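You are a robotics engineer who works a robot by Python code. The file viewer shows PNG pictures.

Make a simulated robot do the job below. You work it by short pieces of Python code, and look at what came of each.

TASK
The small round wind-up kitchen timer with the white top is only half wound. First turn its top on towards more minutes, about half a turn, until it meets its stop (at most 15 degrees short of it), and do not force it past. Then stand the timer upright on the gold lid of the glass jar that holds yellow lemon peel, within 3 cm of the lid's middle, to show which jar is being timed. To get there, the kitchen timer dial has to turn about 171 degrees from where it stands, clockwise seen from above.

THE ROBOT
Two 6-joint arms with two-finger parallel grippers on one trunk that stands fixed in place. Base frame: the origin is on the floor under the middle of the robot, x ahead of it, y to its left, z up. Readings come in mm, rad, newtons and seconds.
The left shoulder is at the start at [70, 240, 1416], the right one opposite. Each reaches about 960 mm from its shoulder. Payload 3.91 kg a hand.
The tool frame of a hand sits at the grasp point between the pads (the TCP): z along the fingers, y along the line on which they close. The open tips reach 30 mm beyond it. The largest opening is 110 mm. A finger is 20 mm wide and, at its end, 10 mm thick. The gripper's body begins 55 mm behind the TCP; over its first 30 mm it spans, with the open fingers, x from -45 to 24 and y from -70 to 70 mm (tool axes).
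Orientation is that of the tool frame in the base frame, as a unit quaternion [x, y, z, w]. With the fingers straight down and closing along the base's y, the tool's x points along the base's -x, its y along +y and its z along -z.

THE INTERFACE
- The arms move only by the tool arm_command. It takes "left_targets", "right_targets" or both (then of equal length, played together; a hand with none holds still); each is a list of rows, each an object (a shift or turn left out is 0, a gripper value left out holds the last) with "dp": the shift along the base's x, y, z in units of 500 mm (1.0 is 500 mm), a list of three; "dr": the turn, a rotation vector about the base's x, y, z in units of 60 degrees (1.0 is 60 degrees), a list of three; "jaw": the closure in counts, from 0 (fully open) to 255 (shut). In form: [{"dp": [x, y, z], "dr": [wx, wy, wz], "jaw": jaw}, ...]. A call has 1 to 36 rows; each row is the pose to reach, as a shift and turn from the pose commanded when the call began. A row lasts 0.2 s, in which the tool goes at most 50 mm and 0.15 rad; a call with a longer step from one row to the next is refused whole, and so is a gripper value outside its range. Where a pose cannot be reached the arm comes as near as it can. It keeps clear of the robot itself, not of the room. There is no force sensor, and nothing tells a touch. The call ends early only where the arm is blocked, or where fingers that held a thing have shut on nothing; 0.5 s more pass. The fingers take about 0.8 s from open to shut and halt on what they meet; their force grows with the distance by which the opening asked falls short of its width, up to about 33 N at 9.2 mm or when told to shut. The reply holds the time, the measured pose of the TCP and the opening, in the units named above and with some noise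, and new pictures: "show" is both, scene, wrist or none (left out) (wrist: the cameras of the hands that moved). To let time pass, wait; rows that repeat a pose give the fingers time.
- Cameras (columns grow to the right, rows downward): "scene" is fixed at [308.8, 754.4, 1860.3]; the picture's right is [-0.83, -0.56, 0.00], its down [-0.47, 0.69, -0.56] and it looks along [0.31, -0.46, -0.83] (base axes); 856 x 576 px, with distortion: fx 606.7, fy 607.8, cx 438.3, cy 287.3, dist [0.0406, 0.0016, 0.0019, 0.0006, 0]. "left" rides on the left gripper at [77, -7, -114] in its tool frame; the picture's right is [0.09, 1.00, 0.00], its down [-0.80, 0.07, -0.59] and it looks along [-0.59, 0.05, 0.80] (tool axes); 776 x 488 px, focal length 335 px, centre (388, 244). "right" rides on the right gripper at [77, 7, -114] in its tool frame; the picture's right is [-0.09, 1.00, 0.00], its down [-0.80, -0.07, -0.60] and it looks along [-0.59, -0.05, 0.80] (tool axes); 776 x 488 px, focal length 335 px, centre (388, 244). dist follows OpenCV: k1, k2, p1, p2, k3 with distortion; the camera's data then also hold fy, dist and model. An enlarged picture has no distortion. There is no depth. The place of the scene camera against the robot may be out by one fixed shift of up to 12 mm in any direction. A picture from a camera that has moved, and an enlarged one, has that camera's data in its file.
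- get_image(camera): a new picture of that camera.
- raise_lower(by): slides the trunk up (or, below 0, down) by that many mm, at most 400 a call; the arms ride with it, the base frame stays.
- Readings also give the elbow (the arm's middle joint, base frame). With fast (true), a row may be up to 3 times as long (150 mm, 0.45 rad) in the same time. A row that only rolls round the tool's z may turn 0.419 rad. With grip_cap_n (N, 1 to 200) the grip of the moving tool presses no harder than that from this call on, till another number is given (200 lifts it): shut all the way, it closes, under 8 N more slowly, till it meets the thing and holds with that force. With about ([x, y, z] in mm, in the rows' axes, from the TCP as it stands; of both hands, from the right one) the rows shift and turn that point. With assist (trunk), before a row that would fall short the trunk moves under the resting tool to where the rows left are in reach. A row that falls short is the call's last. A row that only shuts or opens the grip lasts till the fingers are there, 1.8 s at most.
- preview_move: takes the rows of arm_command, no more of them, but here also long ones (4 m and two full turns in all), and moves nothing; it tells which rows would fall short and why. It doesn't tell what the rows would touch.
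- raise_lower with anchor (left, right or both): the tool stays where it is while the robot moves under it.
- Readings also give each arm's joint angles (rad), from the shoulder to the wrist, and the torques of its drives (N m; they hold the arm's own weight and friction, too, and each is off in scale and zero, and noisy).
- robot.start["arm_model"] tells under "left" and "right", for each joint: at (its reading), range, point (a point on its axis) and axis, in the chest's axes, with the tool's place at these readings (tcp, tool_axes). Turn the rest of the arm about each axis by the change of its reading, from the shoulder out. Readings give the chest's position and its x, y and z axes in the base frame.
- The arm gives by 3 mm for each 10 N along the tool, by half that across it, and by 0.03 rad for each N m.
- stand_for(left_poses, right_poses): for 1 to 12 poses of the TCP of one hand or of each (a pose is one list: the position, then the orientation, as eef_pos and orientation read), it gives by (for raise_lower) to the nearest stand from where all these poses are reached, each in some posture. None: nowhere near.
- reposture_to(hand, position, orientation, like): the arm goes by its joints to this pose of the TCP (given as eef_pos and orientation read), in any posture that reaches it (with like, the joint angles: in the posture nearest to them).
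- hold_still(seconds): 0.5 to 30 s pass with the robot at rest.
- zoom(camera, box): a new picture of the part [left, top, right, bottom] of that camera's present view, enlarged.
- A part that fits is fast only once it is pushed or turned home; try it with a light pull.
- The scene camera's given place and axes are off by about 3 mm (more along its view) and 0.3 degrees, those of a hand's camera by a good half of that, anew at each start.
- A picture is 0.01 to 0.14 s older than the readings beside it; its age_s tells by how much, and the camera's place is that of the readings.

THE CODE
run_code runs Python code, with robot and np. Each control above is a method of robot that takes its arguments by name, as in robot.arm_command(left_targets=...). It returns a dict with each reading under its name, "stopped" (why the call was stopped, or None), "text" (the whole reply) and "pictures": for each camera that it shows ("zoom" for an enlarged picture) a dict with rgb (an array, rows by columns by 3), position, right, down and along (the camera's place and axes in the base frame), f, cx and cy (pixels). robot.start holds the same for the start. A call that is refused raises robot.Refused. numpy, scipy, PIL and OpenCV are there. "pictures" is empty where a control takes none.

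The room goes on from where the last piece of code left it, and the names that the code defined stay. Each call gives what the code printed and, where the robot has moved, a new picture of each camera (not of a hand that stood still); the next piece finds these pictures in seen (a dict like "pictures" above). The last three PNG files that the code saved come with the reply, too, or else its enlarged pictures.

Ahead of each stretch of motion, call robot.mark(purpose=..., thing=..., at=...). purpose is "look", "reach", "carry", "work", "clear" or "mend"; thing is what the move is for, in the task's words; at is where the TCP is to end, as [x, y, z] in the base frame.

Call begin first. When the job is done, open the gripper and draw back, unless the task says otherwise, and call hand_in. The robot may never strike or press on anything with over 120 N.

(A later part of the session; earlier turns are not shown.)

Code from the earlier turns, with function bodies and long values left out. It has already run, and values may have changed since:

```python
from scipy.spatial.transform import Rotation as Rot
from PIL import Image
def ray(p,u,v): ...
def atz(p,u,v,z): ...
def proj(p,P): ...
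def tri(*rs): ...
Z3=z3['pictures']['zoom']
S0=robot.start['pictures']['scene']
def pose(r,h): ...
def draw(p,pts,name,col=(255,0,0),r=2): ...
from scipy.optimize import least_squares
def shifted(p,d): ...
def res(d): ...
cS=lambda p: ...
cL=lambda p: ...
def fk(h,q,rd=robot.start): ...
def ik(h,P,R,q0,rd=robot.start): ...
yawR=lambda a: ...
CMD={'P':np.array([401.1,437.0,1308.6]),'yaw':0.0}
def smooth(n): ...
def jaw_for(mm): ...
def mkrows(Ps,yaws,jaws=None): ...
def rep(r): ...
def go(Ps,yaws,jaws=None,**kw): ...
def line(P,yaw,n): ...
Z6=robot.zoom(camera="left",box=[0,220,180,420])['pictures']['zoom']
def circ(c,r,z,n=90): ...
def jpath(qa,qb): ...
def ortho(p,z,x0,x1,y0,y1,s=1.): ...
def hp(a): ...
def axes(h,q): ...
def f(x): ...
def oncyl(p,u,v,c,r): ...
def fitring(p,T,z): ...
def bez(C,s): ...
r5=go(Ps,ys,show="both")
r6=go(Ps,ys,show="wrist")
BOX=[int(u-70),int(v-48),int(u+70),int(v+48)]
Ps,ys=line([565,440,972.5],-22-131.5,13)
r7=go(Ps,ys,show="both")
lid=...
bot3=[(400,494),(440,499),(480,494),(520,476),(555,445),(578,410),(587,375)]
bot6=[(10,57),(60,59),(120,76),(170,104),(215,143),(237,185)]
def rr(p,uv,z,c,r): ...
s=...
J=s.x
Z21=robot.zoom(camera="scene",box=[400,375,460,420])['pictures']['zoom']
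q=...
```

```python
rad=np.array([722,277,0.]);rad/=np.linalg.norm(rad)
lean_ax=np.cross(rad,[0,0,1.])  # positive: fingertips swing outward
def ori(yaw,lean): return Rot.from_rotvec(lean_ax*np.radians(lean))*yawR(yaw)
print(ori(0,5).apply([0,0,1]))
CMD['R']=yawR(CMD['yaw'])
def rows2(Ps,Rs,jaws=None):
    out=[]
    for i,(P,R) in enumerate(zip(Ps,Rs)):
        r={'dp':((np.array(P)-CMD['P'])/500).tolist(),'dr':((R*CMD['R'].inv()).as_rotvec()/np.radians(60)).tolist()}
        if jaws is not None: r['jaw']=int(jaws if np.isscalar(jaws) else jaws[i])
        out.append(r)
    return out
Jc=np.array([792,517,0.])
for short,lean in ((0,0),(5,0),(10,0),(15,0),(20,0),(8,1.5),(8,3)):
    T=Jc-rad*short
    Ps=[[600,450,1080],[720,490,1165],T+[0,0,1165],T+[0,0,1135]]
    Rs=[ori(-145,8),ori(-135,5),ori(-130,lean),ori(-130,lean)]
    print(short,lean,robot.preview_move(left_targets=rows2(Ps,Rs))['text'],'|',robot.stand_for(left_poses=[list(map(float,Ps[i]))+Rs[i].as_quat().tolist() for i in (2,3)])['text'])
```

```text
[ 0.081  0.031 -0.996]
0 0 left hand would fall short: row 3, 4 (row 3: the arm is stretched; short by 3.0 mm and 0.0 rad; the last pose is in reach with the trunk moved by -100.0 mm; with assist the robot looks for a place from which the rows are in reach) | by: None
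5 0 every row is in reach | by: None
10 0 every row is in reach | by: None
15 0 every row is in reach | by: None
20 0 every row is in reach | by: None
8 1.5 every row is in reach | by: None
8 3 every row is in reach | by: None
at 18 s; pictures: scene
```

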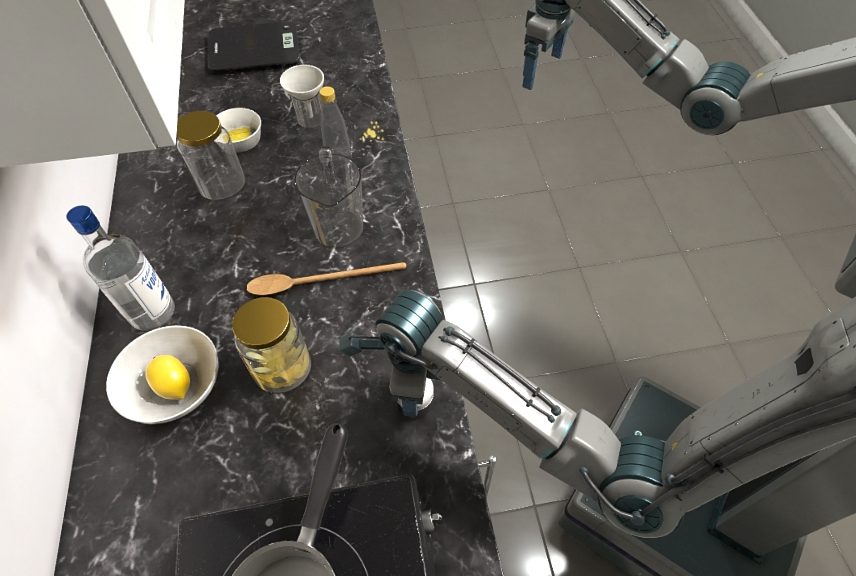

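```python
s=smooth(15)
T=Jc-rad*9+[0,0,1160]
Ps=bez([CMD['P'],[572,443,1110],[680,480,1195],T],s)
ys=[-153.5+18.5*(3*k*k-2*k**3) for k in s]
ls=[9*np.sin(np.pi*k**0.85)**1.5+0.5*k if k<1 else 0.5 for k in s]
Rs=[ori(a,l) for a,l in zip(ys,ls)]
q=np.array(r7['left_joint angles'])
for P,R,l in zip(Ps,Rs,ls):
    q,e=ik('left',P-[2.4,2.7,-3.7],R,q,r7);B=P+R.apply([0,0,70]);print(P,round(l,1),q,round(e,1),'d jar',round(np.hypot(*(B-Jc)[:2])),'above lid',round(B[2]-1067))
print(robot.preview_move(left_targets=rows2(Ps,Rs))['text'])
```

```text
[565.317 440.131 977.73 ] 0.2 [ 0.349  0.463  0.     1.53   0.457 -1.879 -2.698] 0.0 d jar 239 above lid -159
[566.724 440.674 992.165] 1.1 [ 0.356  0.474  0.     1.558  0.466 -1.898 -2.685] 0.0 d jar 237 above lid -145
[ 570.343  441.997 1013.621] 2.7 [ 0.371  0.489  0.     1.595  0.476 -1.919 -2.663] 0.0 d jar 231 above lid -123
[ 577.437  444.516 1039.645] 4.9 [ 0.398  0.504  0.     1.628  0.482 -1.94  -2.636] 0.0 d jar 221 above lid -97
[ 588.974  448.541 1067.682] 7.1 [ 0.441  0.515  0.     1.641  0.481 -1.959 -2.608] 0.0 d jar 206 above lid -69
[ 605.338  454.183 1095.241] 8.7 [ 0.504  0.516  0.     1.623  0.469 -1.98  -2.586] 0.0 d jar 186 above lid -41
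[ 626.22   461.319 1120.097] 9.2 [ 0.586  0.507  0.     1.566  0.444 -2.001 -2.574] 0.0 d jar 164 above lid -16
[ 650.652  469.605 1140.488] 8.6 [ 0.677  0.49   0.     1.469  0.408 -2.007 -2.574] 2.6 d jar 139 above lid 4
[ 677.159  478.534 1155.299] 7.1 [ 0.779  0.465  0.     1.334  0.357 -2.007 -2.587] 3.2 d jar 113 above lid 19
[ 703.971  487.504 1164.201] 5.1 [ 0.885  0.438  0.     1.175  0.298 -1.999 -2.606] 0.0 d jar 87 above lid 27
[ 729.245  495.906 1167.706] 3.2 [ 0.986  0.416  0.     0.996  0.243 -1.955 -2.63 ] 0.0 d jar 62 above lid 31
[ 751.251  503.175 1167.102] 1.8 [ 1.083  0.397  0.     0.809  0.193 -1.888 -2.654] 0.0 d jar 41 above lid 30
[ 768.476  508.834 1164.26 ] 0.9 [ 1.173  0.384  0.     0.627  0.151 -1.808 -2.677] 0.0 d jar 24 above lid 27
[ 779.636  512.484 1161.279] 0.6 [ 1.248  0.375  0.     0.473  0.119 -1.731 -2.693] 0.0 d jar 12 above lid 24
[ 783.597  513.776 1160.   ] 0.5 [ 1.281  0.372  0.     0.403  0.106 -1.694 -2.7  ] 0.0 d jar 8 above lid 23
every row is in reach
at 18 s; pictures: scene
```

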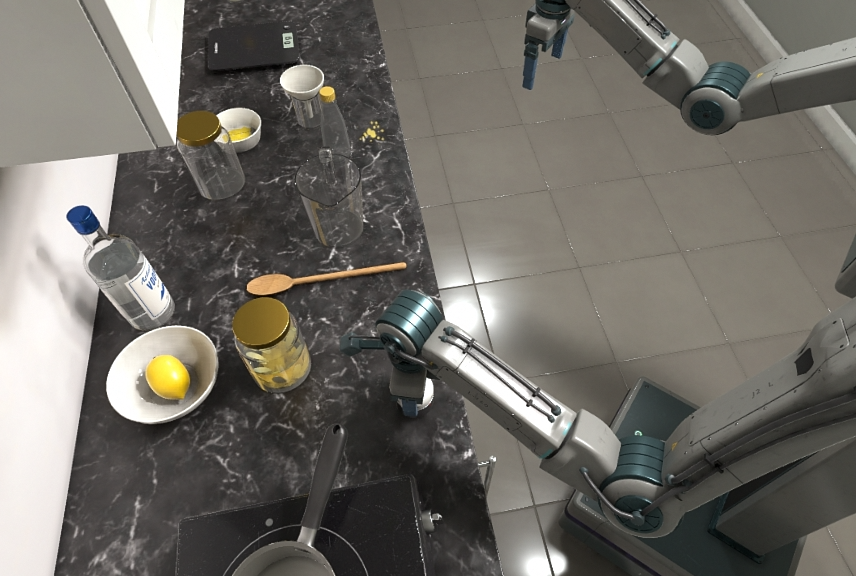

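```python
ls=[12*np.sin(np.pi*k**0.9)**1.3+0.5*k if k<1 else 0.5 for k in s]
Rs=[ori(a,l) for a,l in zip(ys,ls)]
def go2(Ps,Rs,jaws=None,**kw):
    r=robot.arm_command(left_targets=rows2(Ps,Rs,jaws),**kw)
    CMD['P']=np.array(Ps[-1],float);CMD['R']=Rs[-1];rep(r);return r
pv=robot.preview_move(left_targets=rows2(Ps,Rs))['text'];print(pv)
assert 'every row' in pv
robot.mark(purpose="carry",thing="kitchen timer, to the gold lid of the lemon peel jar",at=T.tolist())
r8=go2(Ps,Rs,show="both")
Z22=robot.zoom(camera="left",box=[270,30,490,180])['pictures']['zoom']
Z23=robot.zoom(camera="scene",box=[190,260,330,360])['pictures']['zoom']
```

```text
every row is in reach
t 21.4 stop None P [ 785.   515.1 1159.2] cmd {'P': array([ 783.597,  513.776, 1160.   ]), 'yaw': -153.5, 'R': Rotation.from_matrix(array([[ 0.707,  0.707,  0.008],
                            [ 0.707, -0.707,  0.003],
                            [ 0.008,  0.004, -1.   ]]))} zyx [-134.822   -0.168    0.194] gap 60.8
 q [1.279, 0.374, 0.0, 0.412, 0.103, -1.698, -2.697] tau [26.69, 4.01, 0.95, 6.96, -0.06, 0.17, 0.02] chest [6.1, 1.1, 1413.8]
at 21 s; pictures: scene, left, 067_zoom.png, 068_zoom.png
```

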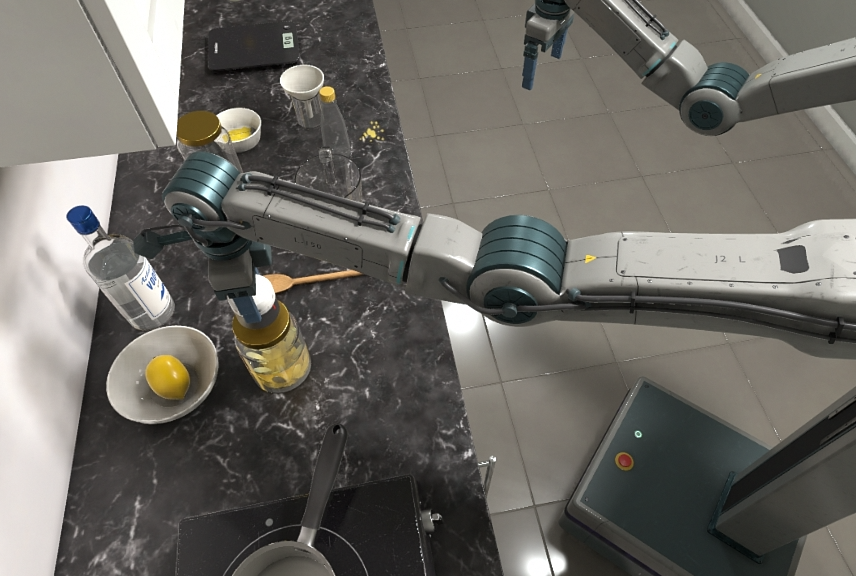

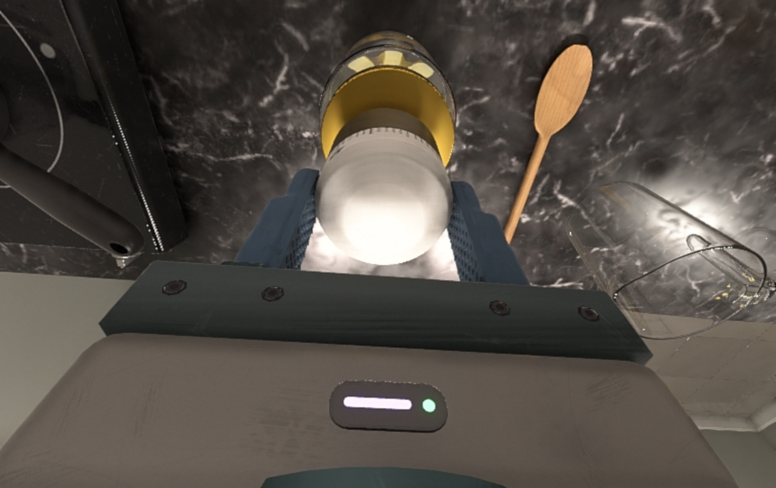

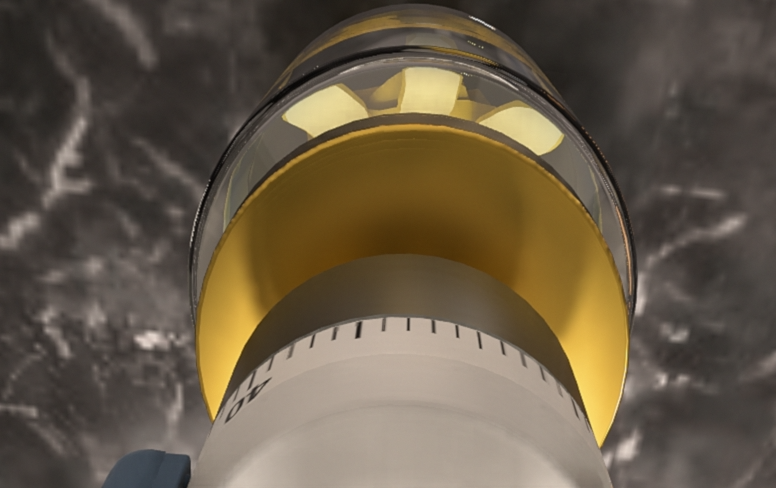

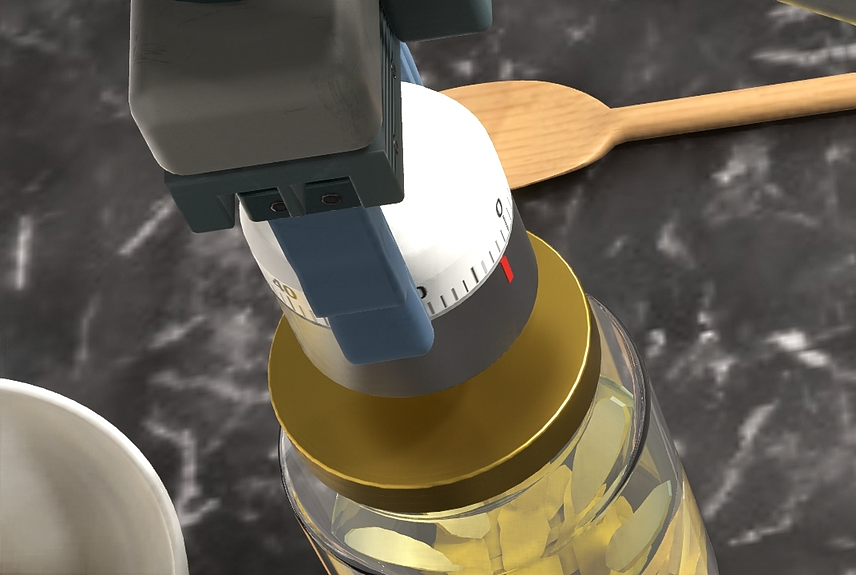

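```python
lid22=[(210,412),(197,350),(205,280),(235,217),(280,170),(340,136),(415,125),(480,136),(540,168),(595,222),(624,290),(628,350),(615,410)]
s_=least_squares(lambda x:np.r_[rr(cS(Z3),lid,x[2],x,x[3]),rr(cL(Z22),lid22,x[2],x,x[3])],[790,517,1067,42]);print(s_.x,s_.fun)
for z in (1060,1065,1070):
    print(z,least_squares(lambda x:rr(cL(Z22),lid22,z,x,x[2]),[790,517,42]).x,least_squares(lambda x:rr(cS(Z3),lid,z,x,x[2]),[790,517,42]).x)
L5=r5['pictures']['left'];L7=r7['pictures']['left'];L8=r8['pictures']['left'];L6=r6['pictures']['left']
for z in range(900,916,1):
    A=[hp(ortho(p,z,600,660,290,350)) for p in (cL(L5),cL(L7),cS(S0))]
    B=[hp(ortho(p,z,850,930,400,470)) for p in (cL(L8),cS(S0))]
    print(z,[round(float(np.corrcoef(A[i].ravel(),A[j].ravel())[0,1]),2) for i,j in((0,1),(1,2),(0,2))],round(float(np.corrcoef(B[0].ravel(),B[1].ravel())[0,1]),2))
```

```text
[ 791.16   517.194 1068.539   41.566] [ 0.128  1.16   1.181  0.457  0.176  0.179 -0.147 -0.145  0.058  0.089
 -0.011  0.25   0.525  0.556  0.722  0.747 -0.054 -0.303 -0.691 -0.547
 -0.47  -0.412 -0.401 -0.178 -0.358 -0.381 -0.548 -0.106 -0.167 -0.498
 -0.81 ]
1060 [789.466 515.131  42.699] [796.526 514.814  42.328]
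1065 [790.586 516.453  41.703] [793.451 516.326  42.063]
1070 [791.706 517.774  40.708] [790.376 517.838  41.799]
900 [0.02, 0.09, 0.94] -0.2
901 [0.03, 0.11, 0.95] -0.19
902 [0.06, 0.12, 0.95] -0.18
903 [0.07, 0.13, 0.95] -0.16
904 [0.09, 0.14, 0.94] -0.15
905 [0.11, 0.15, 0.92] -0.13
906 [0.11, 0.15, 0.91] -0.1
907 [0.11, 0.16, 0.89] -0.08
908 [0.11, 0.15, 0.88] -0.05
909 [0.1, 0.14, 0.86] -0.02
910 [0.1, 0.13, 0.84] 0.01
911 [0.09, 0.13, 0.81] 0.05
912 [0.08, 0.14, 0.77] 0.09
913 [0.08, 0.15, 0.74] 0.13
914 [0.06, 0.16, 0.72] 0.17
915 [0.05, 0.16, 0.7] 0.21
at 21 s; pictures: none, as the robot has not moved
```

```python
T2=np.array([783.6,514.2,1135.5])
s=smooth(5);P0=CMD['P'].copy()
Ps=[P0+(T2-P0)*k for k in s];Rs=[CMD['R']]*5
pv=robot.preview_move(left_targets=rows2(Ps,Rs))['text'];print(pv)
assert 'every row' in pv
robot.mark(purpose="carry",thing="kitchen timer, onto the gold lid",at=T2.tolist())
r9=go2(Ps,Rs,show="both")
Z24=robot.zoom(camera="left",box=[270,30,490,180])['pictures']['zoom']
Z25=robot.zoom(camera="scene",box=[190,260,330,360])['pictures']['zoom']
```

```text
every row is in reach
t 23.1 stop None P [ 787.7  516.5 1134.5] cmd {'P': array([ 783.6,  514.2, 1135.5]), 'yaw': -153.5, 'R': Rotation.from_matrix(array([[ 0.707,  0.707,  0.008],
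                            [ 0.707, -0.707,  0.003],
                            [ 0.008,  0.004, -1.   ]]))} zyx [-134.822   -0.168    0.194] gap 60.8
 q [1.283, 0.37, 0.0, 0.337, 0.101, -1.627, -2.702] tau [25.62, 5.4, 0.6, 6.42, -0.07, 0.11, 0.12] chest [6.2, 0.9, 1413.8]
at 23 s; pictures: scene, left, 072_zoom.png, 073_zoom.png
```

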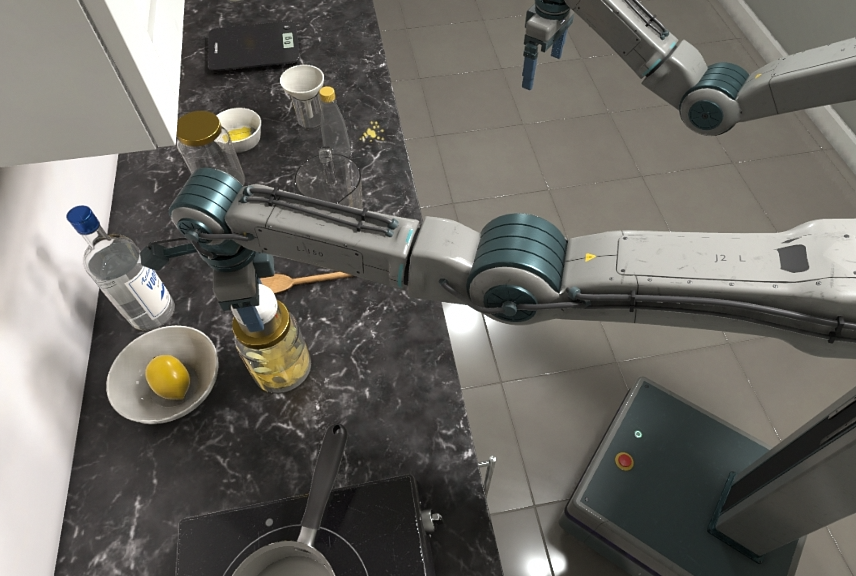

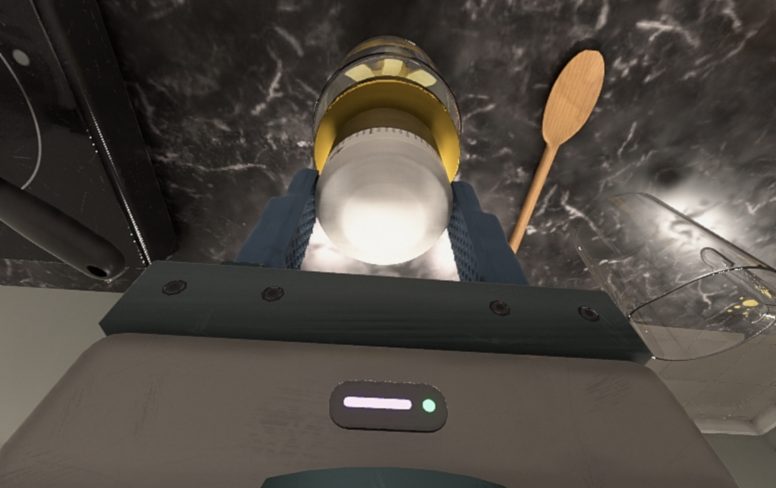

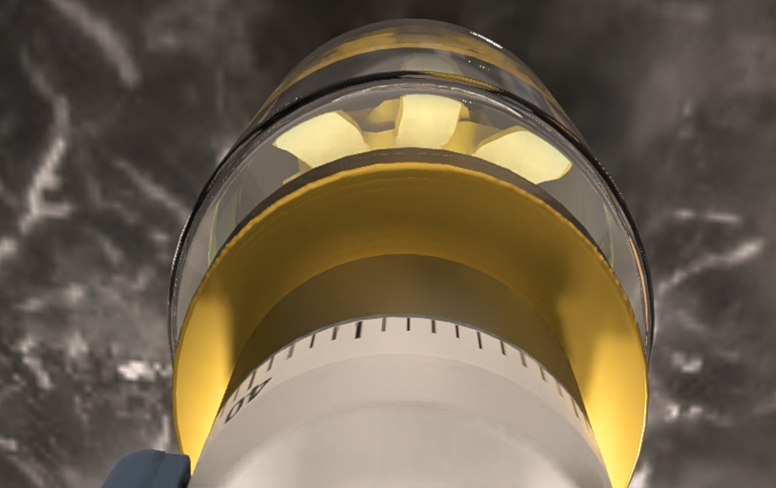

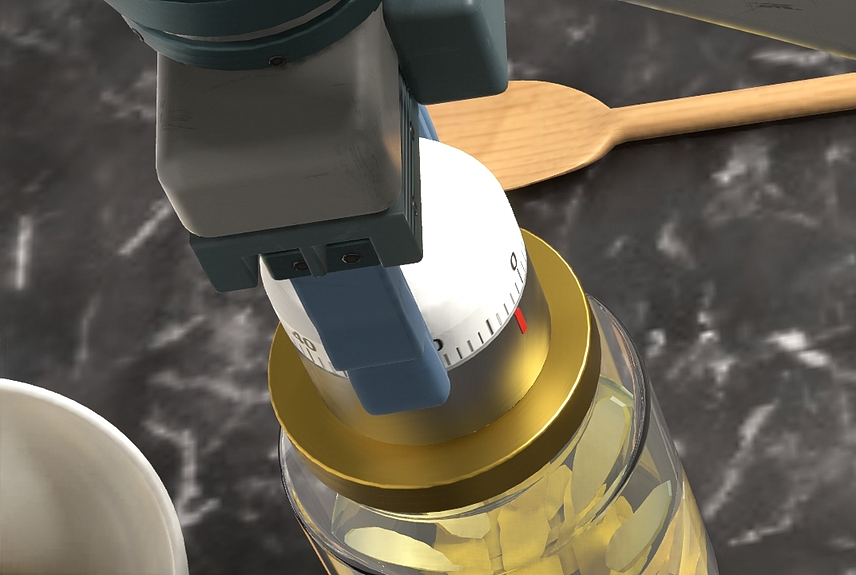

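```python
tb25=[(330,418),(370,439),(410,445),(450,441),(490,424),(525,394),(545,360),(551,330)]
lid25=[(269,375),(277,420),(305,460),(345,480),(400,488),(450,483),(500,461),(550,418),(580,368),(589,320),(578,280),(555,250),(525,231)]
tb24=[(262,318),(300,283),(350,260),(400,254),(450,260),(500,283),(540,320)]
lid24=[(180,450),(173,390),(182,320),(210,266),(260,214),(330,175),(410,162),(480,173),(550,208),(605,260),(638,330),(647,400),(636,465)]
def f(x):
    return np.r_[rr(cS(Z25),lid25,x[2],x,x[3]),rr(cL(Z24),lid24,x[2],x,x[3]),rr(cS(Z25),tb25,x[6],x[4:6],x[7]),rr(cL(Z24),tb24,x[6],x[4:6],x[7])]
s_=least_squares(f,[790,517,1067,42,788,516,1068,31]);print(s_.x,s_.fun)
s_=least_squares(lambda x:np.r_[rr(cL(Z22),lid22,x[2],x,x[3]),rr(cL(Z24),lid24,x[2],x,x[3])],[790,517,1067,42]);print(s_.x)
Z26=robot.zoom(camera="scene",box=[225,295,305,350])['pictures']['zoom']
```

```text
[ 791.678  517.334 1068.29    41.524  789.253  517.161 1072.967   30.784] [-0.124  0.504  1.28   0.742  0.253  0.518 -0.128 -0.763 -0.533  0.225
  0.342  0.35   0.002 -0.159 -0.409 -0.057 -0.296 -0.49  -0.344 -0.327
 -0.361 -0.387 -0.038 -0.126  0.011  0.312  1.253  0.17  -0.193  0.083
  0.074 -0.007 -0.024  0.02  -0.611 -0.379 -0.204 -0.215  0.018  0.045
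 -0.028]
[ 792.008  517.822 1070.602   40.774]
at 23 s; pictures: 075_zoom.png
```

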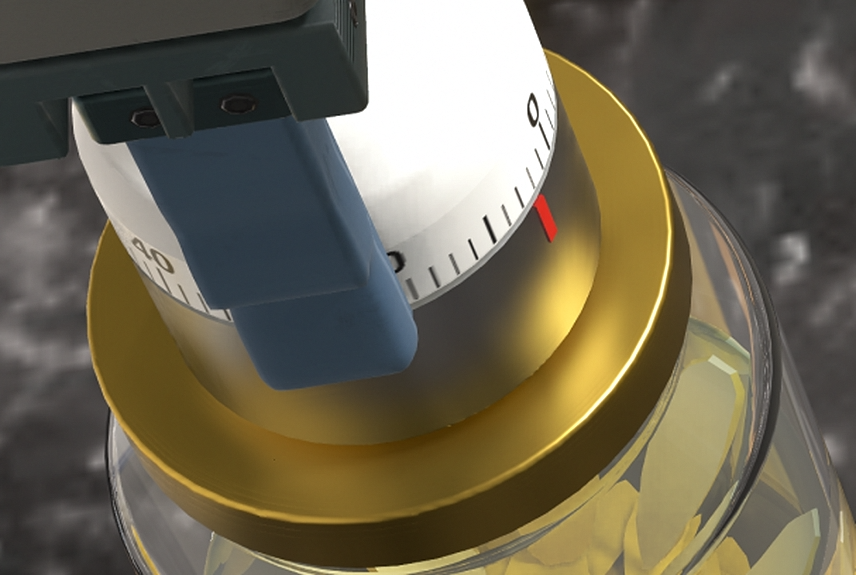

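```python
T3=CMD['P']+[0,0,-3.5]
robot.mark(purpose="carry",thing="kitchen timer, onto the gold lid",at=T3.tolist())
r10=go2([CMD['P']+[0,0,-2],T3],[CMD['R']]*2)
Z27=robot.zoom(camera="scene",box=[225,295,305,350])['pictures']['zoom']
```

```text
t 23.8 stop None P [ 787.7  516.4 1134.1] cmd {'P': array([ 783.6,  514.2, 1132. ]), 'yaw': -153.5, 'R': Rotation.from_matrix(array([[ 0.707,  0.707,  0.008],
                            [ 0.707, -0.707,  0.003],
                            [ 0.008,  0.004, -1.   ]]))} zyx [-134.822   -0.124    0.3  ] gap 60.8
 q [1.297, 0.368, 0.0, 0.305, 0.094, -1.609, -2.704] tau [23.1, 2.71, 0.08, 5.88, 0.05, 0.14, -0.01] chest [5.4, 2.2, 1413.9]
at 24 s; pictures: scene, 077_zoom.png
```

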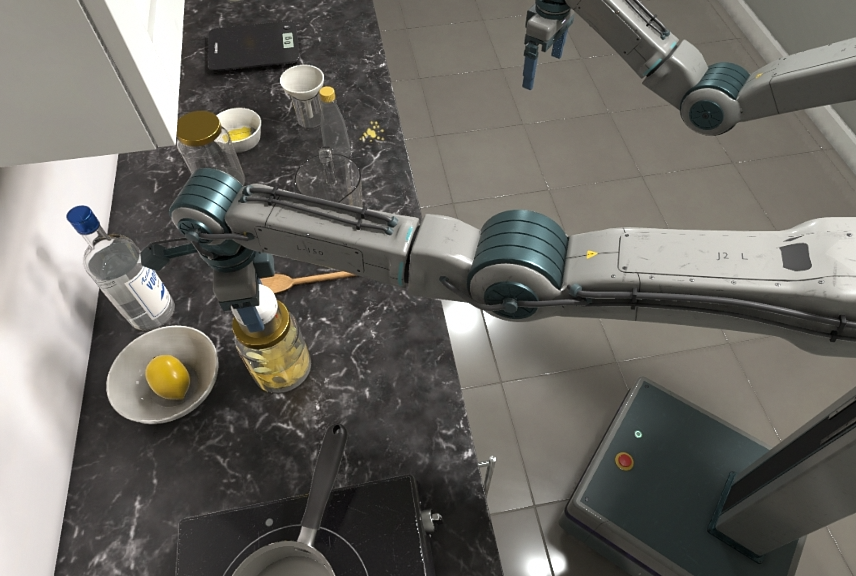

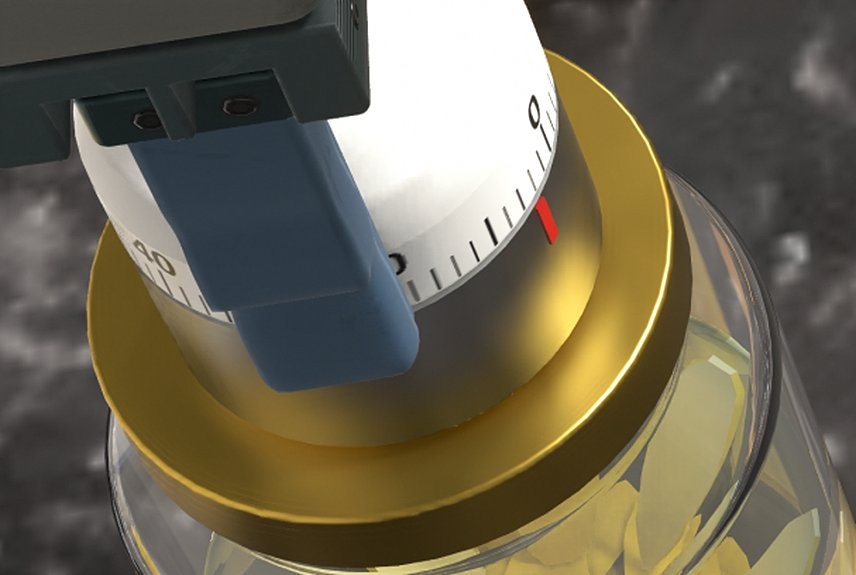

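```python
P0=CMD['P'].copy();Te=P0-rad*85+[0,0,95]
s=smooth(8)
Ps=[P0]+bez([P0,P0+[0,0,60],P0-rad*10+[0,0,90],Te],s)
Rs=[CMD['R']]+[ori(-135,0.5+17*k**2.5) for k in s]
pv=robot.preview_move(left_targets=rows2(Ps,Rs,0))['text'];print(pv)
assert 'every row' in pv
robot.mark(purpose="clear",thing="kitchen timer",at=Te.tolist())
r11=go2(Ps,Rs,0,show="both")
Z28=robot.zoom(camera="scene",box=[205,275,325,360])['pictures']['zoom']
Z29=robot.zoom(camera="scene",box=[400,440,520,560])['pictures']['zoom']
```

```text
every row is in reach
t 26.8 stop None P [ 705.2  484.  1226.8] cmd {'P': array([ 704.24 ,  483.753, 1227.   ]), 'yaw': -153.5, 'R': Rotation.from_matrix(array([[ 0.668,  0.69 ,  0.281],
                            [ 0.692, -0.714,  0.108],
                            [ 0.275,  0.122, -0.954]]))} zyx [-133.832  -16.29     6.479] gap 109.6
 q [0.867, 0.466, 0.0, 1.389, 0.307, -1.972, -2.505] tau [19.74, 11.52, 0.22, 4.89, -0.06, 0.3, 0.05] chest [5.6, 2.5, 1413.8]
at 27 s; pictures: scene, left, 081_zoom.png, 082_zoom.png
```

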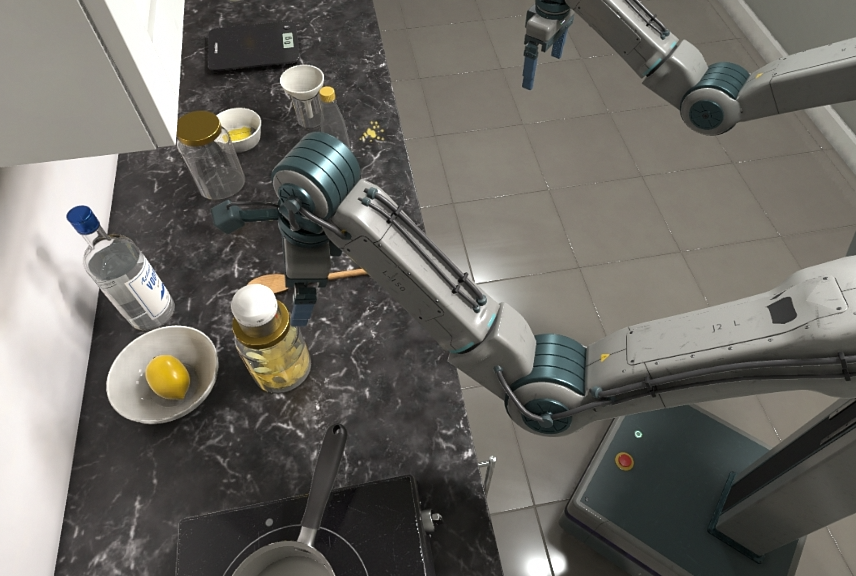

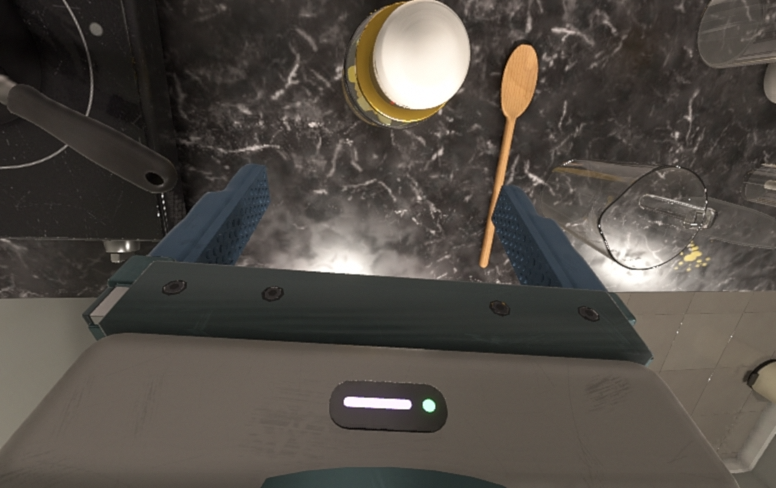

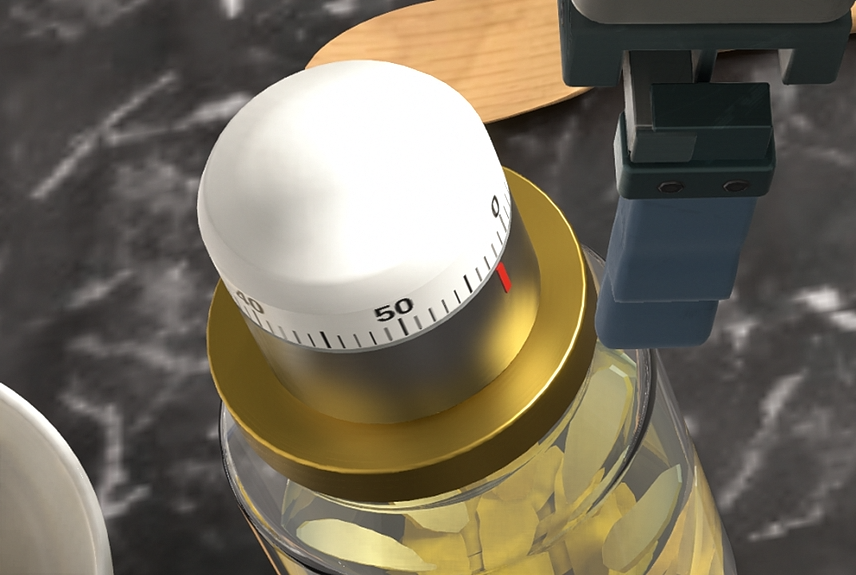

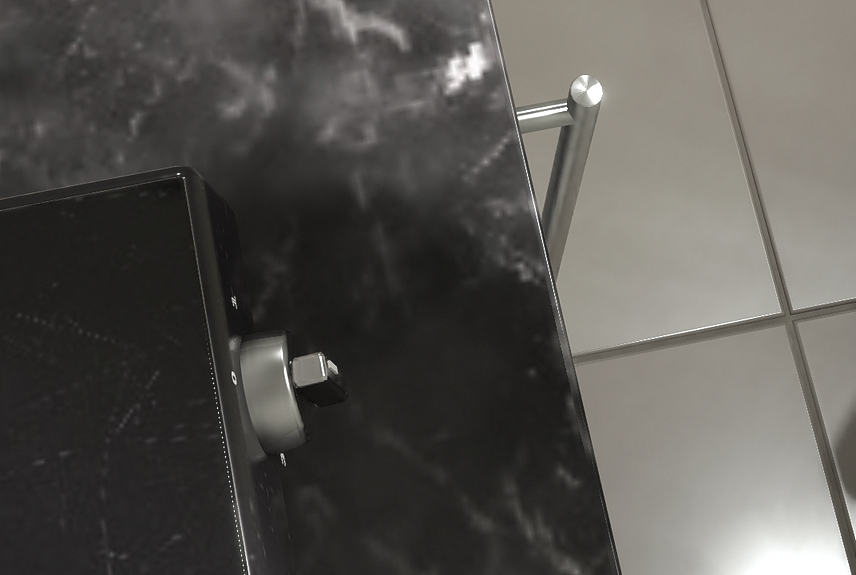

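Request:
hand_in()

```text
Handed in.
```

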